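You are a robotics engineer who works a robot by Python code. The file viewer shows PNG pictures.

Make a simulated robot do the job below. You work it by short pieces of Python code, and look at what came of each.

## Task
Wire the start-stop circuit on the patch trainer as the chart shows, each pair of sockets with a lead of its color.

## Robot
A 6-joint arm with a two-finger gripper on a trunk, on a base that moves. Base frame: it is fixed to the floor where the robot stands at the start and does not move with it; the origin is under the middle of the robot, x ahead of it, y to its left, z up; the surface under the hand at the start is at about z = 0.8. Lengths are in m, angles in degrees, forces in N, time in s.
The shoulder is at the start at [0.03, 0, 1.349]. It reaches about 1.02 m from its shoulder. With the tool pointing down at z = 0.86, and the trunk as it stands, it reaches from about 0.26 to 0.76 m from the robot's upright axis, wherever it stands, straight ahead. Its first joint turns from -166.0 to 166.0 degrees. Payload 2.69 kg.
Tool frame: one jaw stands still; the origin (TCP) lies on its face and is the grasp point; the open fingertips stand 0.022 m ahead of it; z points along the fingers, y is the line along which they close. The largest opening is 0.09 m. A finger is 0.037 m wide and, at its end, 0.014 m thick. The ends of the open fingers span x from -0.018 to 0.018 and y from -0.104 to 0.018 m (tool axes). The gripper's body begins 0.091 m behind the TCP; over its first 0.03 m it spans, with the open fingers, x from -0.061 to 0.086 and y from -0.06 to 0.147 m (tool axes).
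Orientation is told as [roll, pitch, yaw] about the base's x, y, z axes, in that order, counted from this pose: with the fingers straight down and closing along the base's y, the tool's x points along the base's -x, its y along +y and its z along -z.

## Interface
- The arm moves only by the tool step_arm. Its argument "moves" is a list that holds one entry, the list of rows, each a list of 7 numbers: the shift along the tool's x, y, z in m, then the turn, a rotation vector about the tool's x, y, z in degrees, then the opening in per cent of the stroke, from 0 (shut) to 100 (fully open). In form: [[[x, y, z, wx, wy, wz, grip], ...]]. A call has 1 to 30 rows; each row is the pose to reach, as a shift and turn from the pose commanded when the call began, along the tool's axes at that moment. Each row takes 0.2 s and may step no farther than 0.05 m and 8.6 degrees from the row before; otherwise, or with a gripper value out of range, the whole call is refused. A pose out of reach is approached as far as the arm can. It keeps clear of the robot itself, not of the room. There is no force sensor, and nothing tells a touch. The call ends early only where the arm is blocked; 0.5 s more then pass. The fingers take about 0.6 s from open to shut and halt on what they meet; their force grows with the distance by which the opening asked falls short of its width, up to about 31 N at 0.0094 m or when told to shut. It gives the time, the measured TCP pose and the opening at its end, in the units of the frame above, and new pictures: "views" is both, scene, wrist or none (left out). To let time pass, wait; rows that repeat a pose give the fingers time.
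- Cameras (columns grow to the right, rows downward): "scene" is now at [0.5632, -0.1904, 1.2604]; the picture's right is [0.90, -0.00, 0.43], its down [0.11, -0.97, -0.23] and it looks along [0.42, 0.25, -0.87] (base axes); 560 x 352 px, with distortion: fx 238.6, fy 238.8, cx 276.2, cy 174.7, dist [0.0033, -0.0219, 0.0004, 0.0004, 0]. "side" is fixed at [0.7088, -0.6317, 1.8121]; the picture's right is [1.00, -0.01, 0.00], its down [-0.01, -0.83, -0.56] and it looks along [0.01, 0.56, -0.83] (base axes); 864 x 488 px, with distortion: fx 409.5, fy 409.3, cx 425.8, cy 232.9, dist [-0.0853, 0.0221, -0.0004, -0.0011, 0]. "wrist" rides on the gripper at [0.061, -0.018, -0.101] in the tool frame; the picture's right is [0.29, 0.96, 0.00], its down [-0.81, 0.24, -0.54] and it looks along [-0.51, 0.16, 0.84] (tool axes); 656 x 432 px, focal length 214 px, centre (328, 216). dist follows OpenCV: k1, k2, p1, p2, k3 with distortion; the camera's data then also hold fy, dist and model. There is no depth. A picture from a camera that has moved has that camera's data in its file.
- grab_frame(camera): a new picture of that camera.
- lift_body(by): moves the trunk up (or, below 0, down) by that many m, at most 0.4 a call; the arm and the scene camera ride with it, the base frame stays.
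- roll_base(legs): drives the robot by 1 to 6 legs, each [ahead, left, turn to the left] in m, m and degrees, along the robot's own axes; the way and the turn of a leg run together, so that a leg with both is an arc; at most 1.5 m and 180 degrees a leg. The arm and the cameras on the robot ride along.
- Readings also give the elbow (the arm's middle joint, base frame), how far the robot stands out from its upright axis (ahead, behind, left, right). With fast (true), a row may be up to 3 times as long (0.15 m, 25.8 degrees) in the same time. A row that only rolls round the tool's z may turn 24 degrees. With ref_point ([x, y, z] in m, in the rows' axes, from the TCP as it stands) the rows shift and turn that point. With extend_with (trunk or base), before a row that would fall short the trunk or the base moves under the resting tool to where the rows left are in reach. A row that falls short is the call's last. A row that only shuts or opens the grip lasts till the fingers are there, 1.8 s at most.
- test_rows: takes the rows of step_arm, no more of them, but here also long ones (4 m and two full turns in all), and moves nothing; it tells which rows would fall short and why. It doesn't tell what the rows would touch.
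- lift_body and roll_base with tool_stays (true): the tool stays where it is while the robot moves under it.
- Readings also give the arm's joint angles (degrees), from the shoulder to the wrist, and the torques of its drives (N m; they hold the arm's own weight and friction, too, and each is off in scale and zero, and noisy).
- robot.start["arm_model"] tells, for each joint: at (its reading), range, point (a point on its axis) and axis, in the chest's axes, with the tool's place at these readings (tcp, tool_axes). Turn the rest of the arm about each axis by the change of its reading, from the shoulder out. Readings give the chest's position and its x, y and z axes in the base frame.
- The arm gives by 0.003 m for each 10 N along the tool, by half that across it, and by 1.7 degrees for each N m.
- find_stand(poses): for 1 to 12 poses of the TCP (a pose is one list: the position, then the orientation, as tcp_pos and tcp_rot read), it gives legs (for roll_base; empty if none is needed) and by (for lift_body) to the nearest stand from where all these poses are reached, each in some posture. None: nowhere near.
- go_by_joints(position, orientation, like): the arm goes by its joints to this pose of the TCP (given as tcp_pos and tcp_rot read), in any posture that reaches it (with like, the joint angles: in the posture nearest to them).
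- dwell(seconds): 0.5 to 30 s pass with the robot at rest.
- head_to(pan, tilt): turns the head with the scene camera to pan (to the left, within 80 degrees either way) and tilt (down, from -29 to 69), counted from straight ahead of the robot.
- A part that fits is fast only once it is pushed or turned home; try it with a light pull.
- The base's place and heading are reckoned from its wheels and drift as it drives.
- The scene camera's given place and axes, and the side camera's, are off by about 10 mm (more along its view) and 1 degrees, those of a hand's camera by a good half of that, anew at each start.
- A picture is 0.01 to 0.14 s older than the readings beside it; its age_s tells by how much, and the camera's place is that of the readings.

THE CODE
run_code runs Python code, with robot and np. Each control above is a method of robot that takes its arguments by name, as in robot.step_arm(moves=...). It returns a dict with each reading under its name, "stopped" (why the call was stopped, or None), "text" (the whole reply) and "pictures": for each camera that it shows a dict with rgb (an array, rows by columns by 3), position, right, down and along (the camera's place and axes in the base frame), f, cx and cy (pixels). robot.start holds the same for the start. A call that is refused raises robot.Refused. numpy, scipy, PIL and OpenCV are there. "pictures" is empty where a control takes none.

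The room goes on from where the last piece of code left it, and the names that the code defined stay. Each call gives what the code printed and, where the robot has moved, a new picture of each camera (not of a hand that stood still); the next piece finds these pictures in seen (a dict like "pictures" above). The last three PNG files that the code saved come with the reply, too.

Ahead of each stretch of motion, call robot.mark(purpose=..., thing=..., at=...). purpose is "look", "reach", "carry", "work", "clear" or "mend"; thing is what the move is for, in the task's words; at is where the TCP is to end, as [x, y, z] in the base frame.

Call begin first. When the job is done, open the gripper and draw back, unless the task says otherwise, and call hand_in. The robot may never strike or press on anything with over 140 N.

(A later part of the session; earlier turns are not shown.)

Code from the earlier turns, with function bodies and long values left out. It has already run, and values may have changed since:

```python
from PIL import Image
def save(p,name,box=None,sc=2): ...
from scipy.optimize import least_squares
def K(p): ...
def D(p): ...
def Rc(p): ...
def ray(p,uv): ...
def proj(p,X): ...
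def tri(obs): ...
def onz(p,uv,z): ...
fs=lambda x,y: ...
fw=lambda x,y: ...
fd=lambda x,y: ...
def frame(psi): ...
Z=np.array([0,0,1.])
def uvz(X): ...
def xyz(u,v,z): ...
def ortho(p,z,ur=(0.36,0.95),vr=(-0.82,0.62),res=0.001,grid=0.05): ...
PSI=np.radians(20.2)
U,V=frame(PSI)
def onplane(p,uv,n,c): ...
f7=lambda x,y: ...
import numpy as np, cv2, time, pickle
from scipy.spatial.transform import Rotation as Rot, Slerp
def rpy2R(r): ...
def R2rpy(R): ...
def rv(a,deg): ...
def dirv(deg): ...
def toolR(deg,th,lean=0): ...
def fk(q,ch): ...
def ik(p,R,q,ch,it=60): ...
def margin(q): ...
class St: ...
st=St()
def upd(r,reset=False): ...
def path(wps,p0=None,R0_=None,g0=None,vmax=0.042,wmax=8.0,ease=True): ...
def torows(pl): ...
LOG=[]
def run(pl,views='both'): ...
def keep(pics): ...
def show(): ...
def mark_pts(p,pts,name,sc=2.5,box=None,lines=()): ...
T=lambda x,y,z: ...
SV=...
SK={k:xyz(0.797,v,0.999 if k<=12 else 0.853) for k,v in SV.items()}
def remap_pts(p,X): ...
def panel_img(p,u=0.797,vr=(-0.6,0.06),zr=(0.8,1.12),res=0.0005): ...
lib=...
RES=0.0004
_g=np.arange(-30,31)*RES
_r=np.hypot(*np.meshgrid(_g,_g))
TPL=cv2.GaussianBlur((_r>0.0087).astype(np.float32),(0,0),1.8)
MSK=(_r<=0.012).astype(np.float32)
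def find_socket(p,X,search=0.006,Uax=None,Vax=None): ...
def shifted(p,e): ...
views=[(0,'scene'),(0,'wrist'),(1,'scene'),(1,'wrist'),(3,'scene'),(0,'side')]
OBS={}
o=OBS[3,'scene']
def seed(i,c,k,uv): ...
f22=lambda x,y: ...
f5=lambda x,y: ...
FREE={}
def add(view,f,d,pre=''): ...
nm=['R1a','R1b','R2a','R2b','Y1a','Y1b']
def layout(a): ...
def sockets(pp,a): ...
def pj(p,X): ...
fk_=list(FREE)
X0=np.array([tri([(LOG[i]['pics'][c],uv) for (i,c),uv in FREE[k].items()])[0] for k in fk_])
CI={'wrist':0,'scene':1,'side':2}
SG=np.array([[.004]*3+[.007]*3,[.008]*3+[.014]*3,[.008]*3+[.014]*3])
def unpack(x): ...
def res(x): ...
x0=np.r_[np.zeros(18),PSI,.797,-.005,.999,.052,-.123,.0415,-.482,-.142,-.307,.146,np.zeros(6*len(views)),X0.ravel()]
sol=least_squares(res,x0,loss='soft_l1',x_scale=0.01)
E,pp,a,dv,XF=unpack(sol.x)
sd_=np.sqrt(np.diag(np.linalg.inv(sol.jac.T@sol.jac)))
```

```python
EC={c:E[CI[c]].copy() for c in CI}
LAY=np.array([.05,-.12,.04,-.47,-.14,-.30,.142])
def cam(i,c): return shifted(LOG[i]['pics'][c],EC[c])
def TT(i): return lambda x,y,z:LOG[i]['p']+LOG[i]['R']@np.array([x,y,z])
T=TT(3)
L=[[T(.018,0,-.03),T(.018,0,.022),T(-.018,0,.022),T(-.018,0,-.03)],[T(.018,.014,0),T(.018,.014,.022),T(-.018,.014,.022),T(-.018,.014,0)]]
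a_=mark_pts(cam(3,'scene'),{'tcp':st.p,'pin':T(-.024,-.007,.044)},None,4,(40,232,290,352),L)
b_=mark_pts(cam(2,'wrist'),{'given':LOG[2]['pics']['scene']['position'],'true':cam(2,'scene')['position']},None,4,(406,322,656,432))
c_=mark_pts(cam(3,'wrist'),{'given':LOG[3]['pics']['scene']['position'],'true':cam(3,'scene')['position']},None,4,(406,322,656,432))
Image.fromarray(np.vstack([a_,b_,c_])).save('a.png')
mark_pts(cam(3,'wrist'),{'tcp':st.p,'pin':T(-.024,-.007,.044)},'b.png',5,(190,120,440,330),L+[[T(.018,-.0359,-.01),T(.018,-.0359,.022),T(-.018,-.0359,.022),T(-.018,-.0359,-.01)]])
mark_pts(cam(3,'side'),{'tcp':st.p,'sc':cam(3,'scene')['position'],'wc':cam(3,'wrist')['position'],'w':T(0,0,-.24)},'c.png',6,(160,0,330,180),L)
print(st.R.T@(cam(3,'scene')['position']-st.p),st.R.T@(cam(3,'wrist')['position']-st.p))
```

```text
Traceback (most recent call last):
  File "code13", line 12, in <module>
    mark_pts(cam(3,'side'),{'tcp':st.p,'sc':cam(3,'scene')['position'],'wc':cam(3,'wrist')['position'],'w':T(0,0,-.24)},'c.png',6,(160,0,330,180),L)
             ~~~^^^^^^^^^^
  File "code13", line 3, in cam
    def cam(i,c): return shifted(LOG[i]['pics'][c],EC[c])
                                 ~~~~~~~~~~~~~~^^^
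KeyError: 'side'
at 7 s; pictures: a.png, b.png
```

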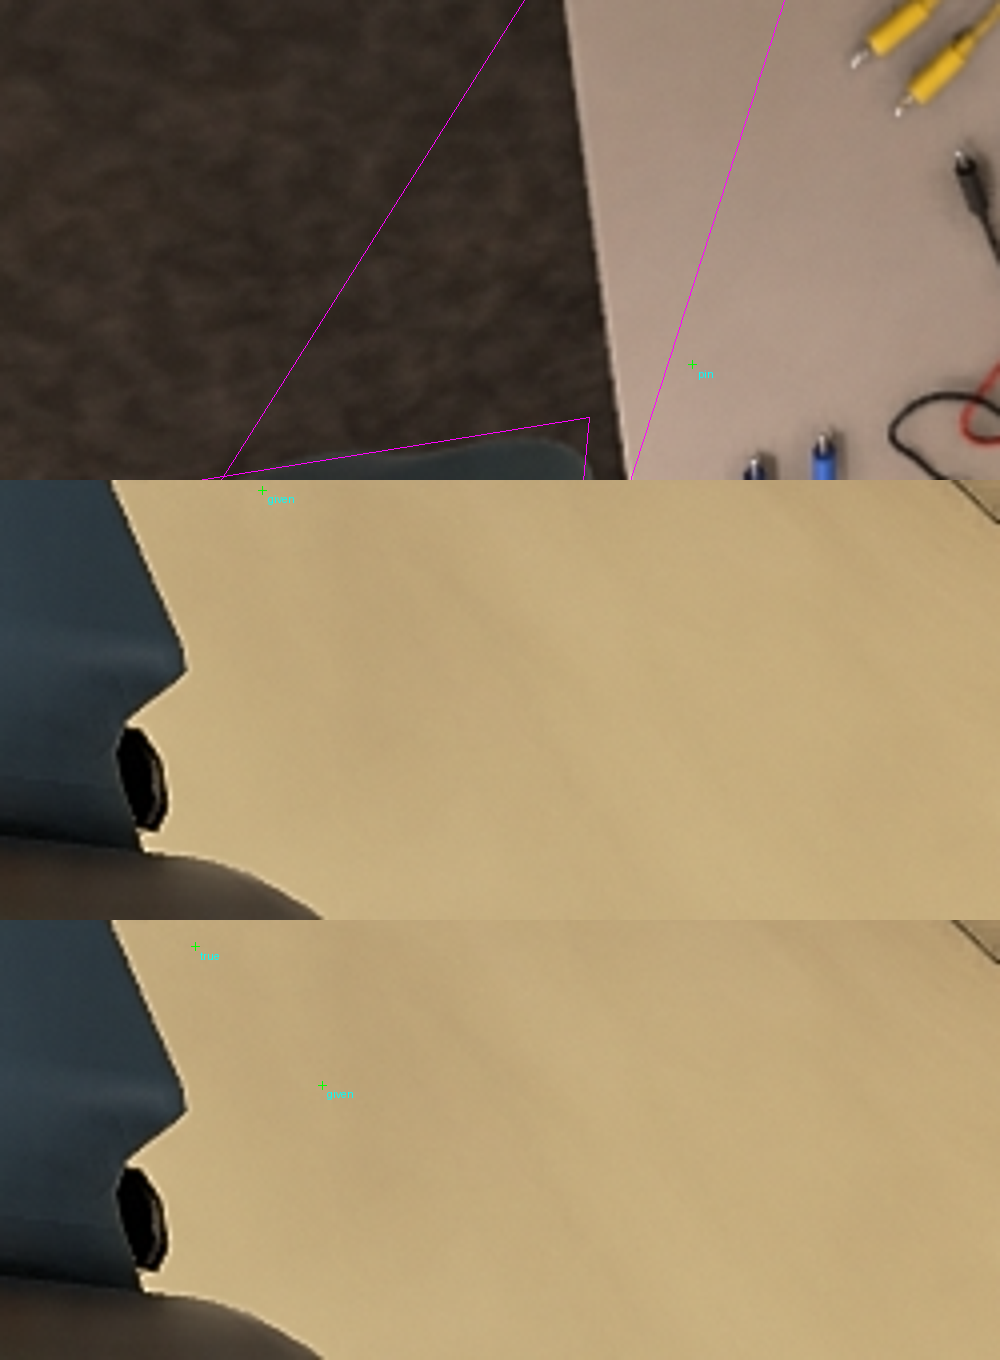

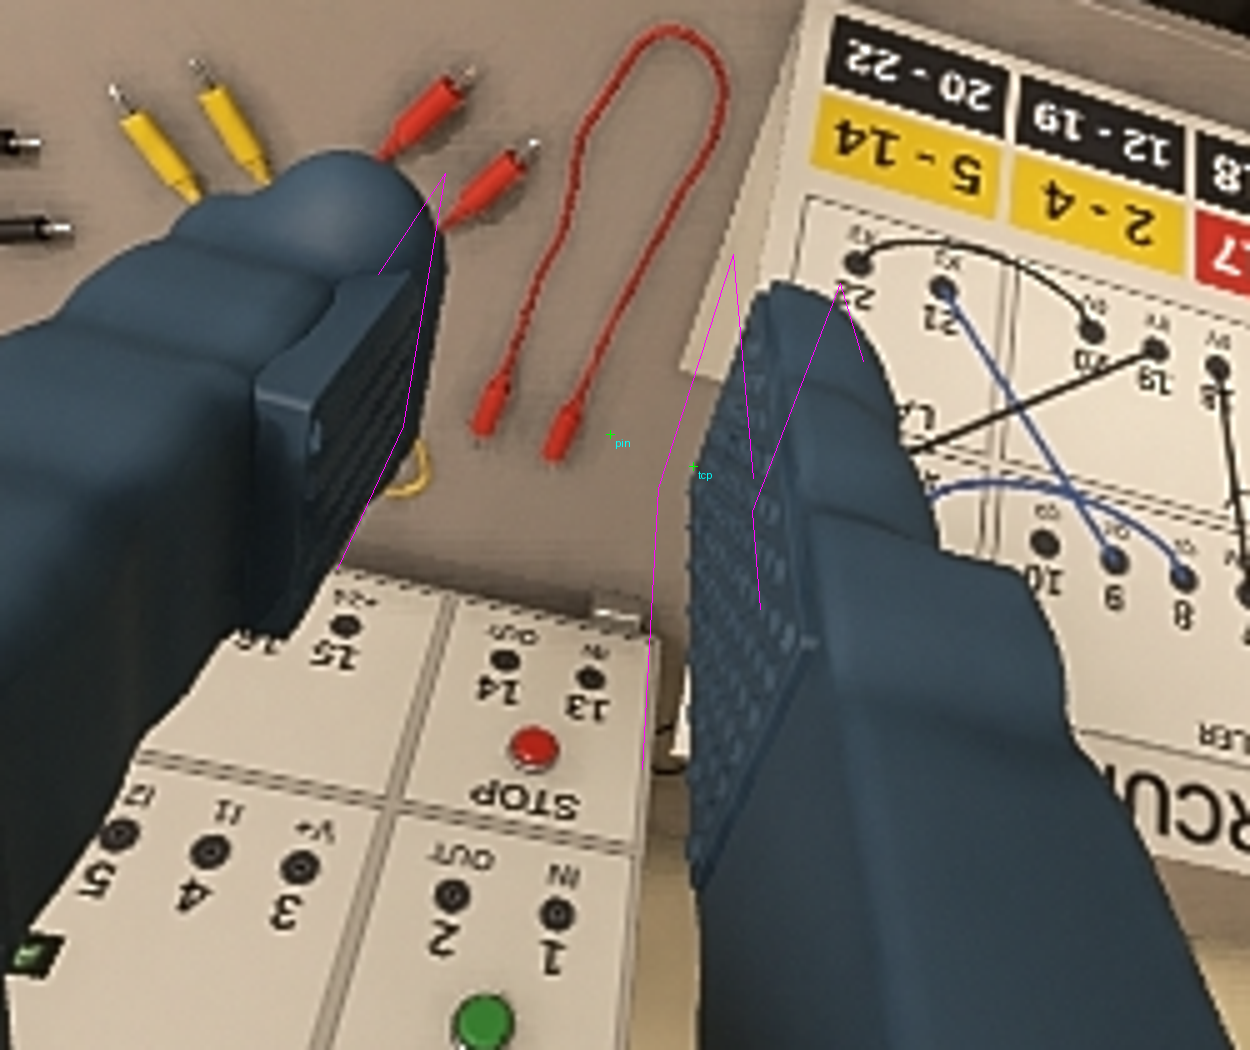

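```python
NOW={c:shifted(seen[c],EC[c]) for c in seen}
c_=mark_pts(NOW['wrist'],{'given':seen['scene']['position'],'true':NOW['scene']['position'],'piv':T(0,.091,-.162),'mid':T(-.012,.087,-.1)},'a.png',4,(406,300,656,432))
mark_pts(NOW['side'],{'tcp':st.p,'sc':NOW['scene']['position'],'wc':NOW['wrist']['position'],'w':T(0,0,-.24),'piv':T(0,.091,-.162)},'b.png',6,(160,0,330,180),L)
T0=TT(0)
mark_pts(cam(0,'side'),{'tcp':T0(0,0,0),'sc':cam(0,'scene')['position'],'given':LOG[0]['pics']['scene']['position'],'wc':cam(0,'wrist')['position'],'w':T0(0,0,-.24),'piv':T0(0,.091,-.162)},'c.png',6,(190,150,370,380),[[T0(.018,-.104,0),T0(.018,-.104,.022),T0(-.018,-.104,.022),T0(-.018,-.104,0)],[T0(.086,-.06,-.091),T0(-.061,-.06,-.091),T0(-.061,.147,-.091),T0(.086,.147,-.091),T0(.086,-.06,-.091)]])
print(st.R.T@(NOW['scene']['position']-st.p),st.R.T@(NOW['wrist']['position']-st.p))
```

```text
[-0.0311  0.0826 -0.0375] [ 0.0621 -0.0178 -0.1049]
at 7 s; pictures: a.png, b.png, c.png
```

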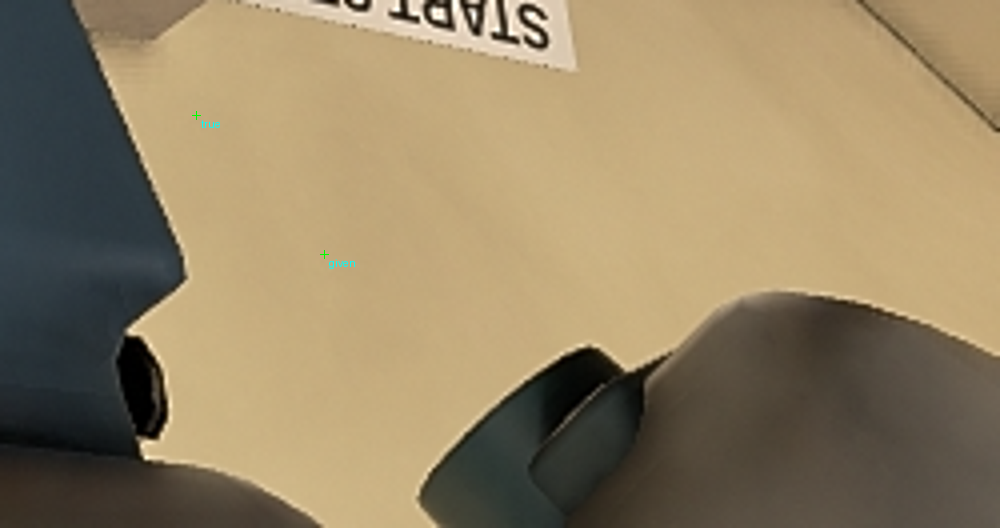

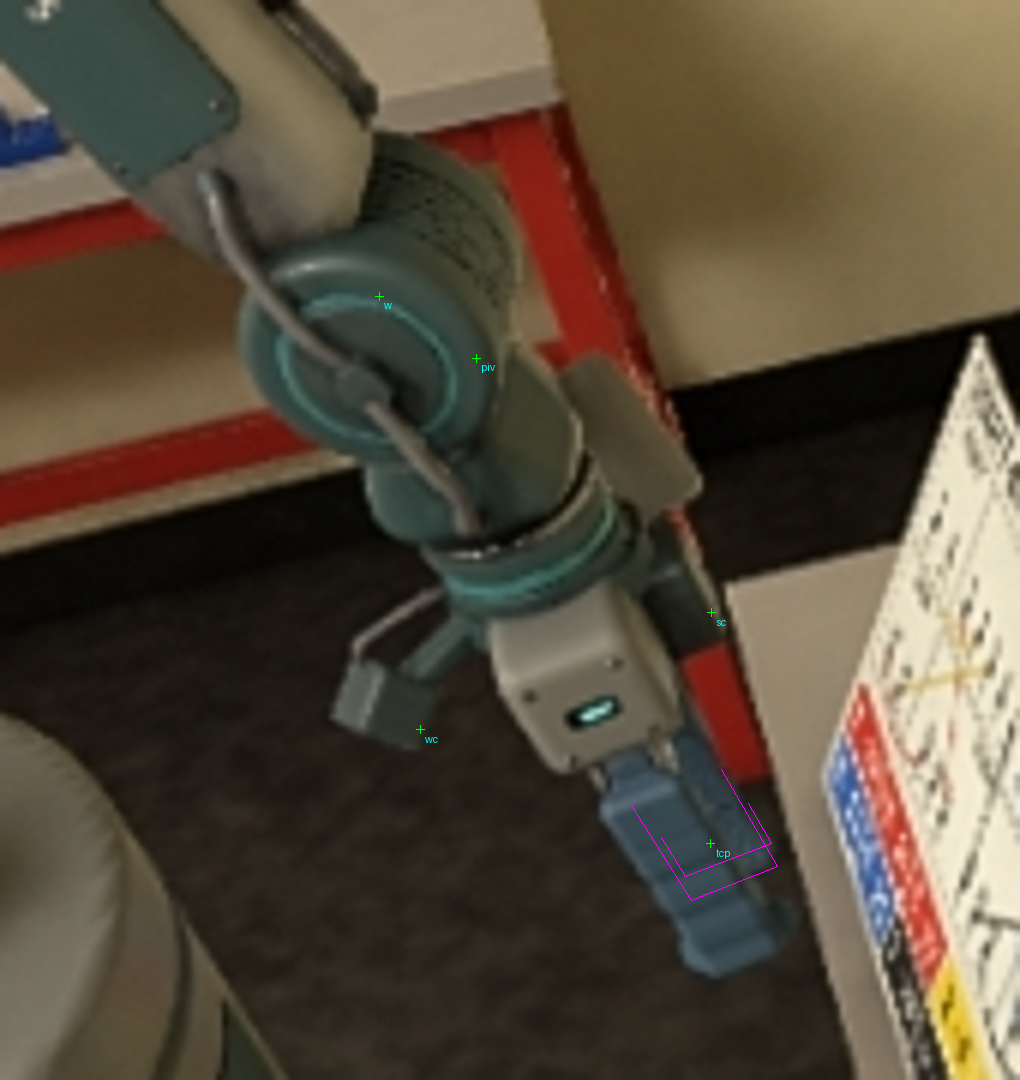

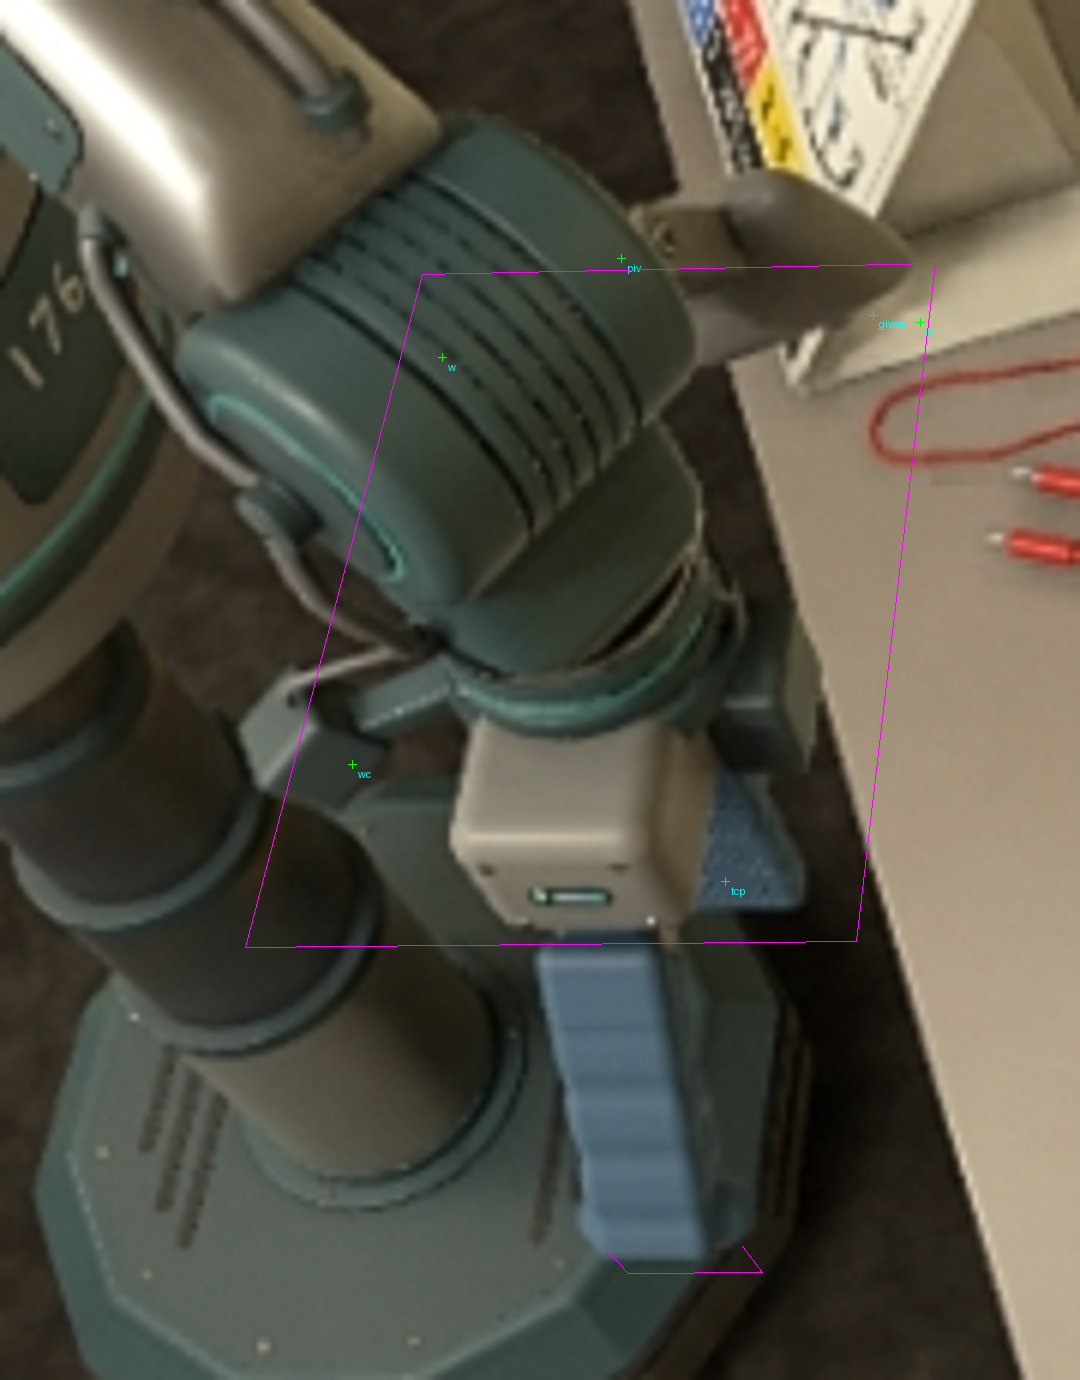

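```python
PSI=np.radians(20.0);U,V=frame(PSI)
PP=np.array([PSI,0.795,-0.016,1.005]);SK=sockets(PP,LAY)
ortho(cam(0,'side'),0.8065,ur=(0.40,0.86),vr=(-0.80,-0.0),res=0.0005).save('a.png')
ortho(cam(0,'side'),0.8065,ur=(0.55,1.0),vr=(0.0,0.55),res=0.0005).save('b.png')
ortho(cam(0,'scene'),0.8065,ur=(0.40,0.86),vr=(-0.80,-0.0),res=0.0005).save('c.png')
```

```text
at 7 s; pictures: a.png, b.png, c.png
```

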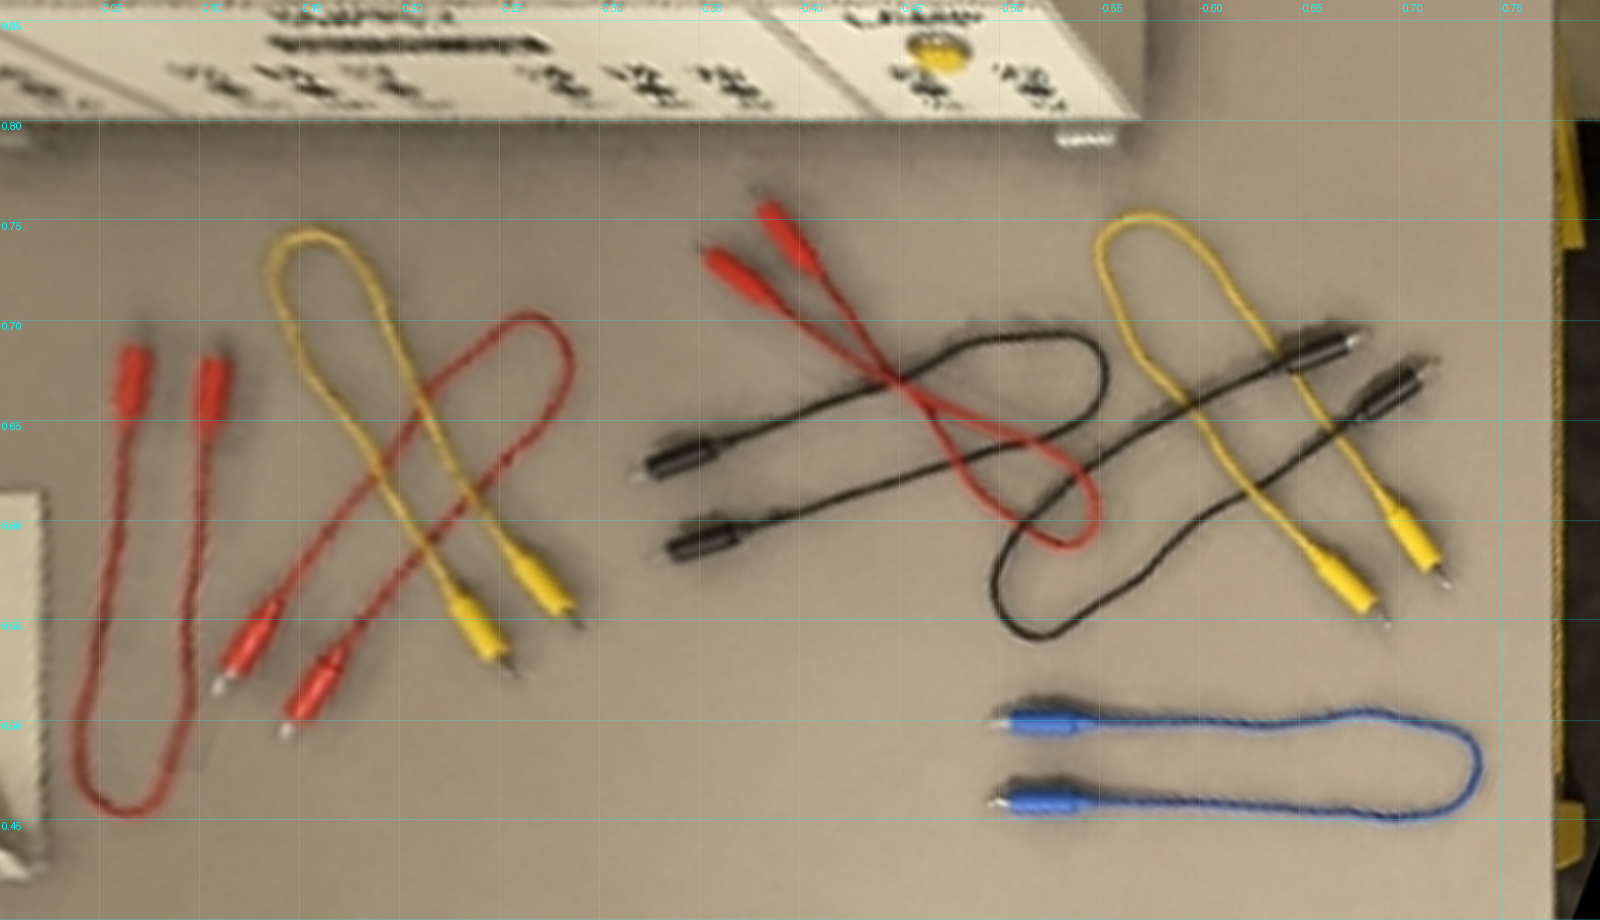

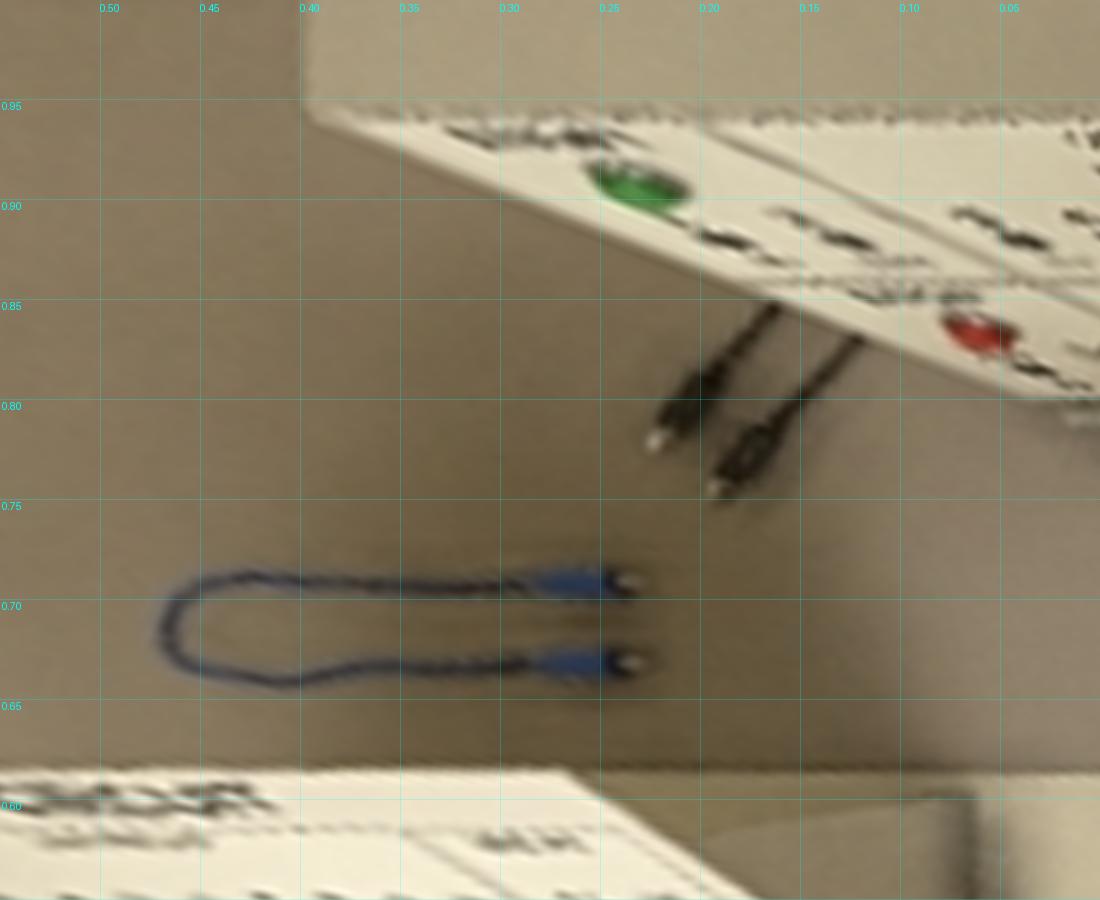

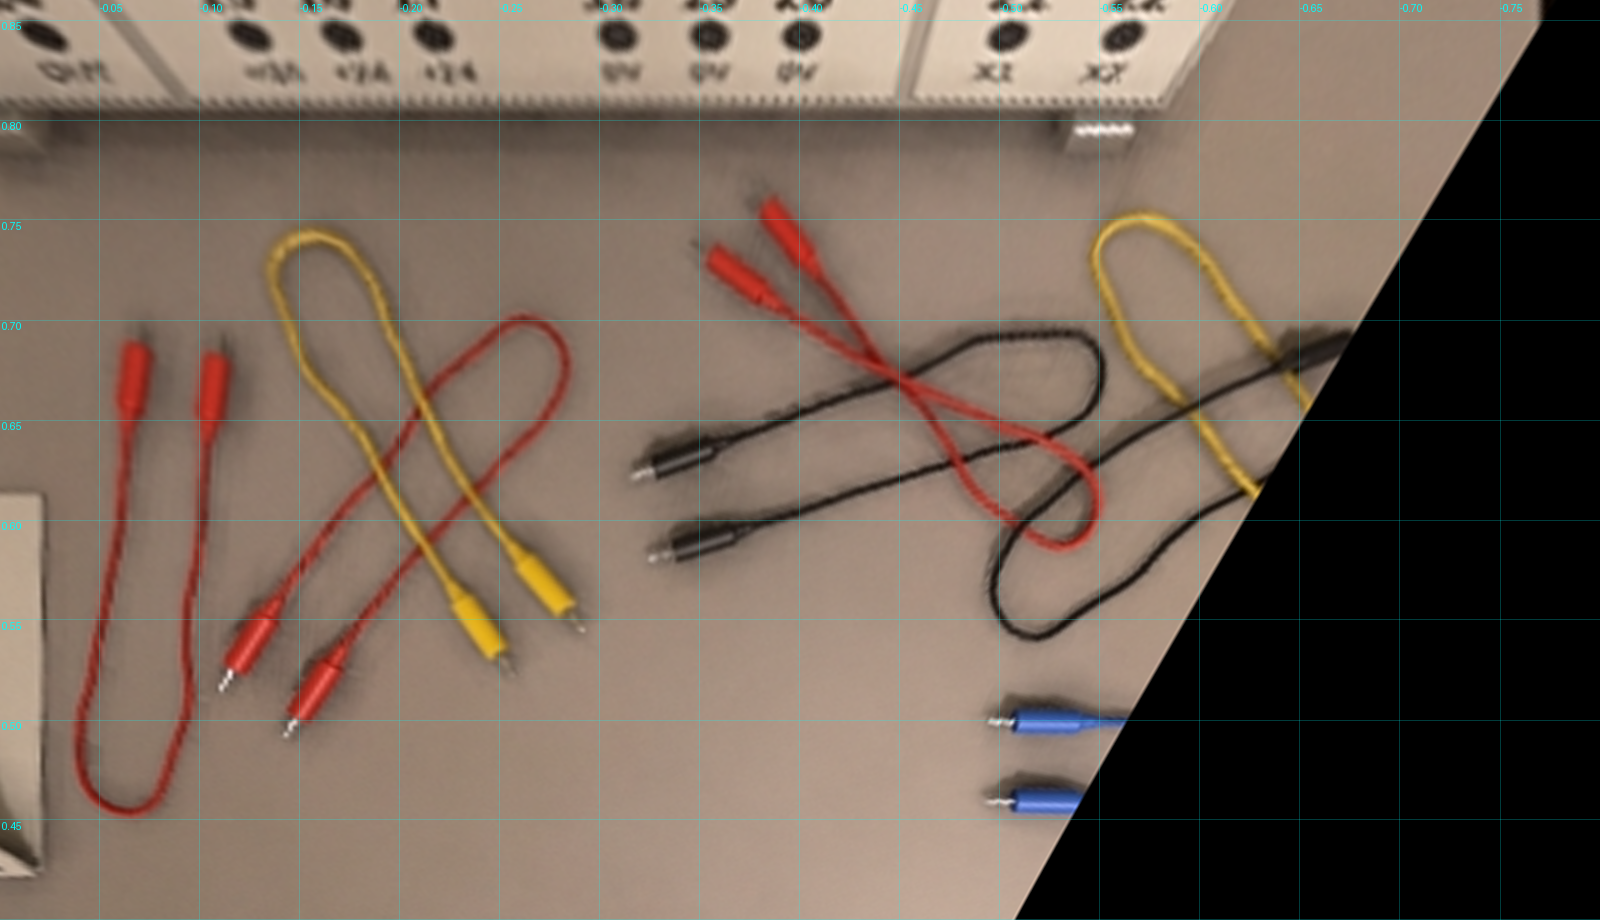

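```python
lib=r'''
ZT=0.800;RP=0.0065
def seg(a,b,r,n): return [(*(np.array(a)+(np.array(b)-np.array(a))*t),r) for t in np.linspace(0,1,n)]
HS=np.array(seg((0,-.03,-.115),(0,.01,-.115),.04,3)+[(-.032,0,-.115,.026),(.072,-.02,-.115,.023)]+seg((0,.091,-.162),(-.022,.083,-.1),.033,3)+seg((0,0,-.15),(0,0,-.2),.048,2)+[(0,0,-.24,.068)]+seg((0,.018,-.08),(0,.012,-.03),.022,3)+seg((0,-.05,-.08),(0,-.035,-.03),.022,3))
HN=['body']*3+['motor','wcam']+['head']*3+['link']*2+['wrist']+['ffin']*3+['mfin']*3+['fore']*5+['elbow']
OFF=np.zeros(3)
def boxd(P_,lo,hi):
    q=np.maximum(np.array(lo)-P_,P_-np.array(hi));return np.linalg.norm(np.maximum(q,0),axis=1)+np.minimum(q.max(1),0)
TRI=np.array([[.42,.8],[.574,1.066],[.615,.8]])
def chartd(P_):
    a=P_[:,[0,2]];ds=[];ins=np.ones(len(a),bool)
    for i in range(3):
        p,q=TRI[i],TRI[(i+1)%3];e=q-p;t=np.clip((a-p)@e/(e@e),0,1);ds.append(np.linalg.norm(a-p-t[:,None]*e,axis=1));ins&=(e[0]*(a-p)[:,1]-e[1]*(a-p)[:,0])<0
    d=np.min(ds,0)*np.where(ins,-1,1);dv=np.maximum(-.02-P_[:,1],P_[:,1]-.404)
    return np.hypot(np.maximum(d,0),np.maximum(dv,0))+np.minimum(np.maximum(d,dv),0)
FILLED=set()
def clear(p,R,q=None,ch=None):
    P_=p+HS[:,:3]@R.T;r=HS[:,3]
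    if q is not None:
        pts=fk(q,ch)[2];P_=np.r_[P_,pts[4]+np.linspace(.2,1,5)[:,None]*(pts[2]*.5+pts[3]*.5-pts[4]),[pts[2]]];r=np.r_[r,[.05]*5,.075]
    W=uvz(P_)-OFF
    ds={'table':boxd(W,(.39,-.78,.7),(1.04,.62,ZT)),'trainer':boxd(W,(.795,-.57,.8),(.89,.027,1.115)),'chart':chartd(W),'wall':1.04-W[:,0]}
    for k in FILLED:
        s=uvz(SK[k])-OFF;ds['plug%d'%k]=boxd(W,s+[-.045,-.006,-.006],s+[0,.006,.006])
    if ch is not None:
        c=ch[0];rr=np.linalg.norm((P_-c)[:,:2],axis=1);dz=np.maximum(P_[:,2]-(c[2]-.16),(c[2]-.36)-P_[:,2])
        ds['chest']=np.hypot(np.maximum(rr-.2,0),np.maximum(dz,0))
    return min(((round(float((d-r).min()),3),n,HN[int((d-r).argmin())]) for n,d in ds.items()))
CORNER=np.array([0.018,0,0.022]);GBACK=0.029
def plug_in_tool(th,h=0.0060):
    "body front centre and axis of a held plug, tool frame"
    t=np.radians(th);d=np.array([-np.cos(t),0,np.sin(t)]);up=np.array([-np.sin(t),0,-np.cos(t)])
    return CORNER+h*up+GBACK*d+np.array([0,-RP,0]),d
def pose_for(front,deg,th,lean=0):
    R=toolR(deg,th,lean);return front-R@plug_in_tool(th)[0],R
def iks(p,R,ch):
    out=[];w=ch[1].T@(p-0.24*R[:,2]-ch[0]);j1=-np.degrees(np.arctan2(w[1],w[0]-.026))
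    for j4,j5,j6 in[(0,-35,0),(0,40,0),(90,40,-90),(-90,40,90),(90,-40,0),(-90,-40,0),(0,50,140),(0,50,-140)]:
        q,e=ik(p,R,[j1,50,90,j4,j5,j6],ch,40)
        if e>1e-3:continue
        q=(q+180)%360-180
        for qq in(q,np.r_[q[:3],(q[3]+360)%360-180,-q[4],(q[5]+360)%360-180]):
            if margin(qq).min()>0 and not any(np.abs(qq-o).max()<1 for o in out):out.append(qq)
        if out:break
    return out
'''
open('lib3.py','w').write(lib);exec(lib)
# body front centre (u,v) and pin direction
PL={'R1a':(.688,-.068,-4),'R1b':(.683,-.107,-4),'R2a':(.525,-.117,148),'R2b':(.501,-.149,146),'Y1a':(.533,-.250,-147),'Y1b':(.555,-.284,-143),
'K1a':(.626,-.326,107),'K1b':(.585,-.336,105),'R3a':(.733,-.355,53),'R3b':(.758,-.382,37),'K2a':(.689,-.672,-71),'K2b':(.673,-.708,-56),
'Y2a':(.556,-.685,-138),'Y2b':(.577,-.717,-145),'B1a':(.499,-.508,90),'B1b':(.459,-.508,90)}
FAR={'B2a':(.707,.262,-90),'B2b':(.667,.262,-90),'K3a':(.797,.208,145),'K3b':(.773,.178,142)}
def chest(u,v,dz,hd): return (xyz(u,v,1.3486+dz),rv(Z,hd))
def evalstand(ch,verbose=True):
    for n,(u,v,dg) in PL.items():
        p,R=pose_for(xyz(u,v,.8065),dg,45);s=iks(p,R,ch)
        print(n,[q.round(0).astype(int).tolist() for q in s],clear(p,R,s[0],ch) if s else None)
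    for n,(u,v,dg) in FAR.items():
        for d2 in (dg,dg+180):
            R=toolR(d2,0);p=xyz(u,v,.823);s=iks(p,R,ch);print(n,d2,[q.round(0).astype(int).tolist() for q in s],clear(p,R,s[0],ch) if s else None)
    for k,ln in [(13,40),(14,25),(15,0),(18,0),(22,0),(1,30),(2,15),(3,0),(7,0),(12,0)]:
        p,R=pose_for(SK[k]-0.03*U,0,45,ln);s=iks(p,R,ch);print(k,ln,[q.round(0).astype(int).tolist() for q in s],clear(p,R,s[0],ch) if s else None)
evalstand(chest(0.17,-0.22,0.05,0))
```

```text
R1a [[-52, 89, 107, 29, -58, 11], [-52, 89, 107, -151, 58, -169]] (-0.073, 'chart', 'head')
R1b [[-46, 89, 110, 24, -62, 11], [-46, 89, 110, -156, 62, -169]] (-0.053, 'chart', 'head')
R2a [[-20, 90, 83, -151, -52, 5]] (0.028, 'table', 'ffin')
R2b [[-15, 89, 88, -152, -48, 2]] (0.028, 'table', 'ffin')
Y1a [[-29, 90, 79, 160, -55, -6]] (0.021, 'trainer', 'wrist')
Y1b [[-26, 91, 76, 155, -56, -8]] (0.007, 'trainer', 'wrist')
K1a [[11, 93, 67, -147, -61, 15], [11, 93, 67, 33, 61, -165]] (0.028, 'table', 'ffin')
K1b [[15, 91, 75, -147, -56, 10], [15, 91, 75, 33, 56, -170]] (0.028, 'table', 'ffin')
R3a [[15, 90, 82, -96, -45, 12], [15, 90, 82, 84, 45, -168]] (0.028, 'table', 'ffin')
R3b [[14, 89, 85, -77, -43, 8]] (0.028, 'table', 'ffin')
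K2a [[10, 90, 81, 48, -38, -9], [10, 90, 81, -132, 38, 171]] (0.017, 'trainer', 'head')
K2b [[20, 89, 85, 18, -39, -3]] (0.028, 'table', 'ffin')
Y2a [[13, 98, 54, 126, -58, -33], [13, 98, 54, -54, 58, 147]] (0.017, 'trainer', 'wrist')
Y2b [[15, 110, 23, 136, -72, -46], [15, 110, 23, -44, 72, 134]] (-0.007, 'trainer', 'wrist')
B1a [[38, 94, 67, -155, -62, 12], [38, 94, 67, 25, 62, -168]] (0.028, 'table', 'ffin')
B1b [[42, 92, 72, -157, -60, 9], [42, 92, 72, 23, 60, -171]] (0.028, 'table', 'ffin')
B2a -90 [[-64, 110, 12, 0, 58, 134]] (0.025, 'chart', 'fore')
B2a 90 [[-64, 110, 12, 0, 58, -46]] (-0.005, 'chart', 'head')
B2b -90 [[-66, 97, 41, 0, 42, 136]] (-0.004, 'chart', 'mfin')
B2b 90 [[-66, 97, 41, 0, 42, -44]] (-0.045, 'chart', 'head')
K3a 145 [] None
K3a 325 [] None
K3b 142 [[-55, 107, 19, 0, 54, -107]] (0.031, 'table', 'ffin')
K3b 322 [[-55, 106, 19, 0, 54, 73]] (0.031, 'table', 'ffin')
13 40 [[-34, 86, 104, -17, -67, 47], [-34, 86, 104, 163, 67, -133]] (0.007, 'chart', 'head')
14 25 [[-33, 82, 108, -9, -60, 32]] (0.008, 'chart', 'head')
15 0 [[-32, 80, 110, 10, -55, 3]] (0.018, 'chart', 'head')
18 0 [[-7, 80, 110, -11, -55, -3]] (0.061, 'trainer', 'ffin')
22 0 [[19, 81, 94, -43, -41, 5]] (0.061, 'trainer', 'mfin')
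1 30 [[-38, 63, 122, -8, -57, 39]] (0.018, 'chart', 'wcam')
2 15 [[-38, 60, 123, 3, -50, 21]] (0.054, 'chart', 'wcam')
3 0 [[-35, 59, 125, 14, -49, 2]] (0.057, 'chart', 'head')
7 0 [[-10, 60, 126, -9, -50, -1]] (0.061, 'trainer', 'ffin')
12 0 [[19, 62, 109, -47, -38, 10], [19, 62, 109, 133, 38, -170]] (0.061, 'trainer', 'mfin')
at 7 s; pictures: none, as the robot has not moved
```

```python
lib=r'''
ORG=np.zeros(3)
def vec(X): X=np.asarray(X); return np.stack([X@U,X@V,X[...,2]],-1)
def uvz(X): return vec(np.asarray(X)-ORG)
def xyz(u,v,z): return ORG+u*U+v*V+z*Z
def show():
    print('t',st.r['time'],'tcp uvz',uvz(st.p),'err mm',(vec(st.p-st.cp)*1000).round(1),'deg',vec(Rot.from_matrix(st.R@st.cR.T).as_rotvec(degrees=True)).round(2),'op',st.op,'q',st.q,'tq',st.tq,'log',len(LOG)-1)
def set_panel(pp):
    global PP,PSI,U,V,SK,ORG
    PP=np.array(pp);PSI=PP[0];U,V=frame(PSI);SK=sockets(PP,LAY);ORG=(PP[1]-.795)*U+(PP[2]+.016)*V
'''
open('lib4.py','w').write(lib);exec(lib)
ch=chest(0.13,-0.28,0,0)
for n,(u,v,dg) in PL.items():
    p,R=pose_for(xyz(u,v,.8065),dg,45);s=iks(p,R,ch);print(n,[q.round(0).astype(int).tolist() for q in s[:1]],clear(p,R,s[0],ch) if s else None)
d=0.13*U-0.28*V;hd=np.radians(st.r['robot x, y, heading'][2]);d=rv(Z,-np.degrees(hd))@d
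robot.mark(purpose='reach',thing='red lead',at=(st.cp+0.13*U-0.28*V).tolist())
r=robot.head_to(pan=-14,tilt=22)
r=robot.roll_base(legs=[[float(d[0]),float(d[1]),0]]);upd(r,True);print(r['text'])
pics=dict(r['pictures'])
for c in('wrist','side'):pics.update(robot.grab_frame(camera=c)['pictures'])
keep(pics);show()
```

```text
R1a [[-56, 81, 104, 36, -49, 5]] (-0.073, 'chart', 'head')
R1b [[-52, 81, 108, 31, -53, 7]] (-0.053, 'chart', 'head')
R2a [[-26, 84, 81, -148, -57, 10]] (0.028, 'table', 'ffin')
R2b [[-22, 83, 87, -148, -53, 7]] (0.028, 'table', 'ffin')
Y1a [] None
Y1b [[-32, 87, 73, 161, -64, -10]] (0.007, 'trainer', 'wrist')
K1a [[4, 87, 74, -142, -60, 17]] (0.028, 'table', 'ffin')
K1b [[7, 84, 82, -140, -55, 12]] (0.028, 'table', 'ffin')
R3a [[6, 83, 88, -88, -44, 13]] (0.028, 'table', 'ffin')
R3b [[6, 82, 92, -69, -43, 8]] (0.028, 'table', 'ffin')
K2a [[2, 83, 87, 58, -39, -12]] (0.017, 'trainer', 'head')
K2b [[11, 82, 92, 27, -40, -3]] (0.028, 'table', 'ffin')
Y2a [[6, 90, 62, 131, -60, -30]] (0.017, 'trainer', 'wrist')
Y2b [[9, 98, 41, 138, -71, -38]] (-0.007, 'trainer', 'wrist')
B1a [[31, 85, 81, -148, -57, 11]] (0.028, 'table', 'ffin')
B1b [[35, 83, 86, -150, -54, 8]] (0.028, 'table', 'ffin')
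time: 10.5
tcp_pos: [0.5986, -0.1425, 1.1621]
tcp_rot: [-0.1, -7.9, 20.1]
opening: 0.0359
joint angles: [-11.5, 15.6, 0.0, 142.0, 4.2, 14.5, -12.6]
joint torques: [-1.77, -16.2, 0.43, -6.19, 0.23, -1.02, 0.34]
elbow: [0.3883, -0.1924, 1.7317]
trunk travel left (down, up): [-0.418, 0.122]
robot x, y, heading: [0.211, -0.218, -0.2]
stands out: [0.42, 0.27, 0.27, 0.27]
chest position: [0.216, -0.2188, 1.3484]
chest axes: [[1.0, -0.0003, -0.0024], [0.0003, 1.0, -0.0002], [0.0024, 0.0002, 1.0]]
head pan, tilt: [-14.1, 22.1]
t 10.5 tcp uvz [ 0.5138 -0.3386  1.1621] err mm [0. 0. 0.] deg [0. 0. 0.] op 0.0359 q [-11.5  15.6 142.    4.2  14.5 -12.6] tq [ -1.77 -16.2   -6.19   0.23  -1.02   0.34] log 4
at 10 s; pictures: scene, wrist, side
```

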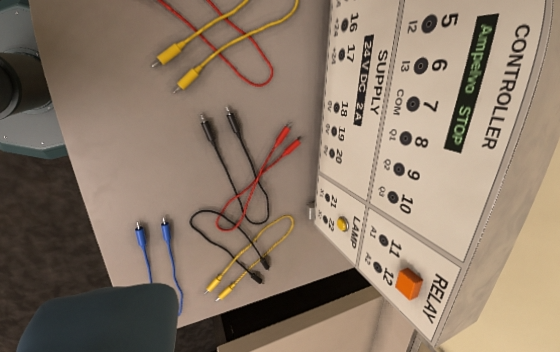

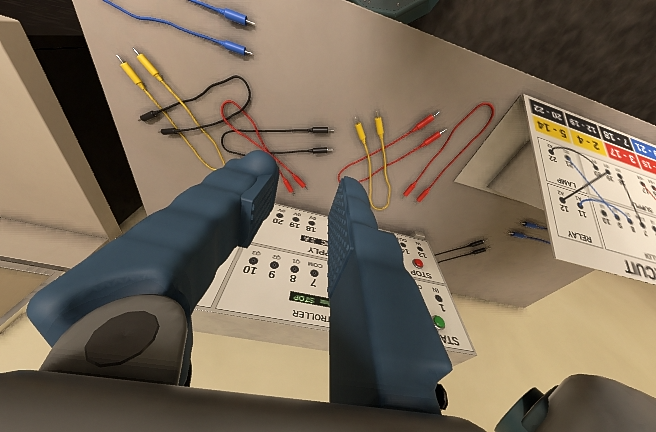

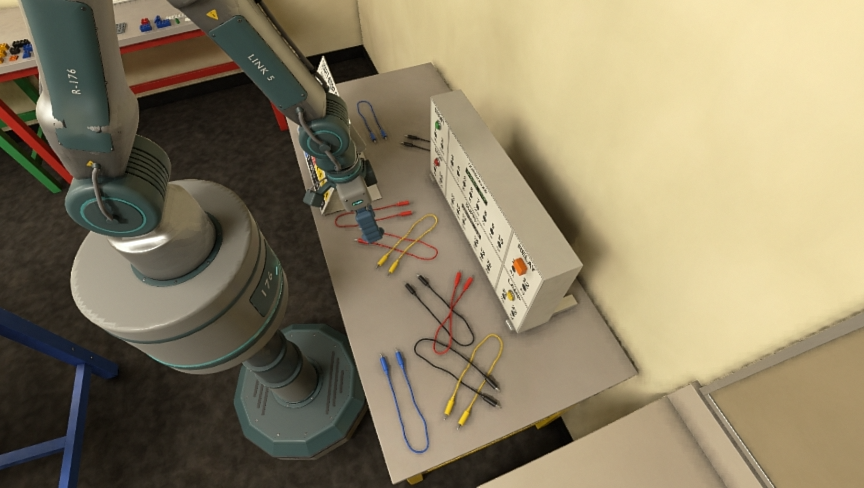

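```python
lib=r'''
def mk(p,Rt,pt,T_):
    q=dict(p);q['position']=pt+Rt@T_[:3];R=Rt@cv2.Rodrigues(np.asarray(T_[3:],float))[0];q['right'],q['down'],q['along']=R.T;return q
def reading(i):
    "hand pose of log i from the readings (mean of TCP and wrist camera data)"
    L=LOG[i];w=L['pics']['wrist'];R2=Rc(w)@cv2.Rodrigues(WNOM[3:])[0].T
    R=Rot.from_matrix([L['R'],R2]).mean().as_matrix()
    return (L['p']+w['position']-R@WNOM[:3])/2,R
def hand(i,d=None):
    p,R=reading(i);d=LOG[i].get('d',np.zeros(6)) if d is None else d
    return p+d[:3],cv2.Rodrigues(d[3:].copy())[0]@R
def hc(i,c,d=None):
    if c=='side': return SIDE(LOG[i]['pics']['side'])
    p,R=hand(i,d);return mk(LOG[i]['pics'][c],R,p,TC[c])
def SIDE(p):
    "side camera in today's base frame (odometry drift taken out by way of the panel)"
    q=shifted(p,EC['side']);u0,v0=frame(np.radians(20.));M=np.array([U,V,Z]).T@np.array([u0,v0,Z])
    q['position']=ORG+M@q['position']
    for k in('right','down','along'):q[k]=M@q[k]
    return q
def detect(i,search=0.008,thr=0.85):
    o={}
    for c in('wrist','scene'):
        p=hc(i,c);o[c]={}
        for k,X in SK.items():
            if k in FILLED: continue
            d=X-p['position'];n=np.linalg.norm(d)
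            if d@U/n<0.22: continue
            u,s=find_socket(p,X,search)
            if u is not None and s>thr:o[c][k]=u
    LOG[i]['obs']=o;LOG[i]['stand']=STAND;return o
SH=np.array([.0007]*3+[.0015]*3)
def vres(i,d,S,TC_):
    p,R=hand(i,d);r=[d/SH]
    for c,o in LOG[i]['obs'].items():
        if o: r.append(((pj(mk(LOG[i]['pics'][c],R,p,TC_[c]),np.array([S[k] for k in o]))-np.array(list(o.values())))/0.2).ravel())
    return np.concatenate(r)
def refine(i=-1,verbose=True,search=0.008):
    i%=len(LOG);detect(i,search)
    s=least_squares(lambda d:vres(i,d,SK,TC),np.zeros(6),loss='soft_l1',x_scale=.001);LOG[i]['d']=s.x
    if verbose: print('log',i,{c:list(o) for c,o in LOG[i]['obs'].items()},'d mm',(vec(s.x[:3])*1000).round(1),'deg',np.degrees(vec(s.x[3:])).round(2),'rms px',round(0.2*float(np.sqrt(np.mean(s.fun[6:]**2))),2) if len(s.fun)>6 else None)
def bundle(idx=None,cams=True):
    global TC
    idx=[i for i,L in enumerate(LOG) if L.get('stand')==STAND and sum(map(len,L['obs'].values()))>=3] if idx is None else idx
    sp=np.array([.003]*3+[.003]*3)*(1 if cams else .01)
    base=TC0 if cams else TC
    def un(x): return {'wrist':base['wrist']+x[:6],'scene':base['scene']+x[6:12]},x[12:16],x[16:].reshape(-1,6)
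    def f(x):
        T_,pp,dv=un(x);S=sockets(pp,LAY)
        return np.concatenate([x[:6]/sp,x[6:12]/sp,[(pp[3]-1.005)/.002]]+[vres(i,dv[n],S,T_) for n,i in enumerate(idx)])
    x0=np.r_[TC['wrist']-base['wrist'],TC['scene']-base['scene'],PP,np.concatenate([LOG[i].get('d',np.zeros(6)) for i in idx])]
    s=least_squares(f,x0,loss='soft_l1',x_scale=.001,max_nfev=25);TC,pp,dv=un(s.x);set_panel(pp)
    for n,i in enumerate(idx):LOG[i]['d']=dv[n]
    sd=np.sqrt(np.diag(np.linalg.inv(s.jac.T@s.jac)))
    print('bundle n',len(idx),'rms',np.sqrt(np.mean(s.fun**2)).round(2),'panel',np.degrees(pp[0]).round(2),pp[1:],sd[13:16],'\n wrist',TC['wrist'],sd[:3],'\n scene',TC['scene'],sd[6:9],'\n hand dev mm',(dv[:,:3].std(0)*1000).round(2),np.degrees(dv[:,3:].std(0)).round(2))
'''
open('lib5.py','w').write(lib);exec(lib)
ws=[np.r_[L_['R'].T@(L_['pics']['wrist']['position']-L_['p']),Rot.from_matrix(L_['R'].T@Rc(L_['pics']['wrist'])).as_rotvec()] for L_ in (LOG[0],LOG[1],LOG[4])]
print(np.array(ws));WNOM=np.mean(ws,0)
p_,R_=reading(4);TC={}
for c in('wrist','scene'):
    q=shifted(LOG[4]['pics'][c],EC[c]);TC[c]=np.r_[R_.T@(q['position']-p_),Rot.from_matrix(R_.T@Rc(q)).as_rotvec()]
TC0={c:v.copy() for c,v in TC.items()};STAND=1;print(TC)
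o=detect(4,0.016)
for c in o: print(c,{k:((uvz(onplane(hc(4,c),u,U,.795))-uvz(SK[k]))[1:]*1000).round(0).tolist() for k,u in o[c].items()})
bundle();refine(4)
```

```text
[[ 0.0606 -0.0183 -0.1018 -0.487  -0.3597  1.243 ]
 [ 0.0597 -0.017  -0.1001 -0.4852 -0.3611  1.2425]
 [ 0.0618 -0.0177 -0.0992 -0.4858 -0.3622  1.2433]]
{'wrist': array([ 0.0638, -0.0186, -0.1045, -0.4848, -0.3679,  1.253 ]), 'scene': array([-0.0325,  0.0707, -0.0398,  0.3974,  0.5949, -3.0141])}
wrist {1: [2.0, -2.0], 13: [1.0, -2.0], 14: [2.0, -3.0], 7: [1.0, -1.0], 8: [1.0, -1.0], 9: [1.0, -1.0], 10: [1.0, -1.0], 18: [1.0, -2.0], 19: [1.0, -2.0], 20: [0.0, -2.0]}
scene {11: [0.0, -1.0], 12: [-0.0, -1.0], 21: [0.0, -2.0], 22: [0.0, -2.0], 5: [1.0, -1.0], 6: [1.0, -1.0], 7: [1.0, -1.0], 8: [1.0, -1.0], 9: [1.0, -1.0], 10: [0.0, -1.0], 18: [1.0, -2.0], 16: [1.0, -2.0], 19: [1.0, -2.0], 17: [1.0, -2.0], 20: [1.0, -2.0]}
bundle n 1 rms 0.21 panel 20.0 [ 0.7941 -0.0148  1.005 ] [0.0025 0.0029 0.0015] 
 wrist [ 0.0638 -0.019  -0.1048 -0.4867 -0.3673  1.2529] [0.0022 0.0022 0.0016] 
 scene [-0.0325  0.0711 -0.0394  0.398   0.5958 -3.0133] [0.0022 0.0022 0.0016] 
 hand dev mm [0. 0. 0.] [0. 0. 0.]
log 4 {'wrist': [1, 13, 14, 7, 8, 9, 10, 18, 19, 20], 'scene': [11, 12, 21, 22, 5, 6, 7, 8, 9, 10, 18, 16, 19, 17, 20]} d mm [ 0.  0. -0.] deg [ 0.   -0.02 -0.  ] rms px 0.04
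at 10 s; pictures: none, as the robot has not moved
```

```python
ZP=0.8065
pg,Rg=pose_for(xyz(.758,-.382,ZP),37,45)
ph=pg-0.055*Rg[:,2]
s=iks(ph,Rg,st.ch);print(s)
qt=[q for q in s if q[4]<0][0]
for t in np.linspace(0,1,7):
    q=st.q+(qt-st.q)*t;p,R,_,_=fk(q,st.ch);print(uvz(p),clear(p,R,q,st.ch))
def like(q): return [float(q[0]),float(q[1]),0.,*map(float,q[2:])]
robot.mark(purpose='reach',thing='red lead, first plug',at=pg.tolist())
r=robot.go_by_joints(position=ph.tolist(),orientation=R2rpy(Rg).tolist(),like=like(qt));upd(r);st.cp=ph.copy();st.cR=Rg.copy();print(r['stopped'])
def grab(cs=('scene','wrist')):
    pics={}
    for c in cs:pics.update(robot.grab_frame(camera=c)['pictures'])
    keep(pics)
grab();show();refine()
```

```text
[array([  9.6292,  76.4035,  99.3792, -70.7749, -43.5444,   5.77  ])]
[ 0.5103 -0.3366  1.1624] (0.107, 'chest', 'wcam')
[ 0.5774 -0.3809  1.127 ] (0.153, 'chest', 'wcam')
[ 0.6358 -0.4145  1.0844] (0.141, 'trainer', 'mfin')
[ 0.6806 -0.4353  1.0346] (0.096, 'trainer', 'mfin')
[ 0.7076 -0.4427  0.9797] (0.067, 'trainer', 'mfin')
[ 0.7138 -0.4369  0.9227] (0.059, 'trainer', 'mfin')
[ 0.6976 -0.4194  0.8677] (0.067, 'table', 'ffin')
None
t 13.6 tcp uvz [ 0.6958 -0.4196  0.8685] err mm [-1.8 -0.2  0.8] deg [-0.05 -0.16 -0.34] op 0.0359 q [  9.6  75.9 100.9 -69.  -43.9   3.8] tq [ -0.89 -30.43  -2.32   0.24  -2.12   0.41] log 5
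log 5 {'wrist': [13, 21, 22, 7, 8, 9, 19], 'scene': [18, 19, 17, 20]} d mm [ 1.  -0.4  0. ] deg [-0.17  0.16  0.04] rms px 0.27
at 14 s; pictures: scene, wrist, side
```

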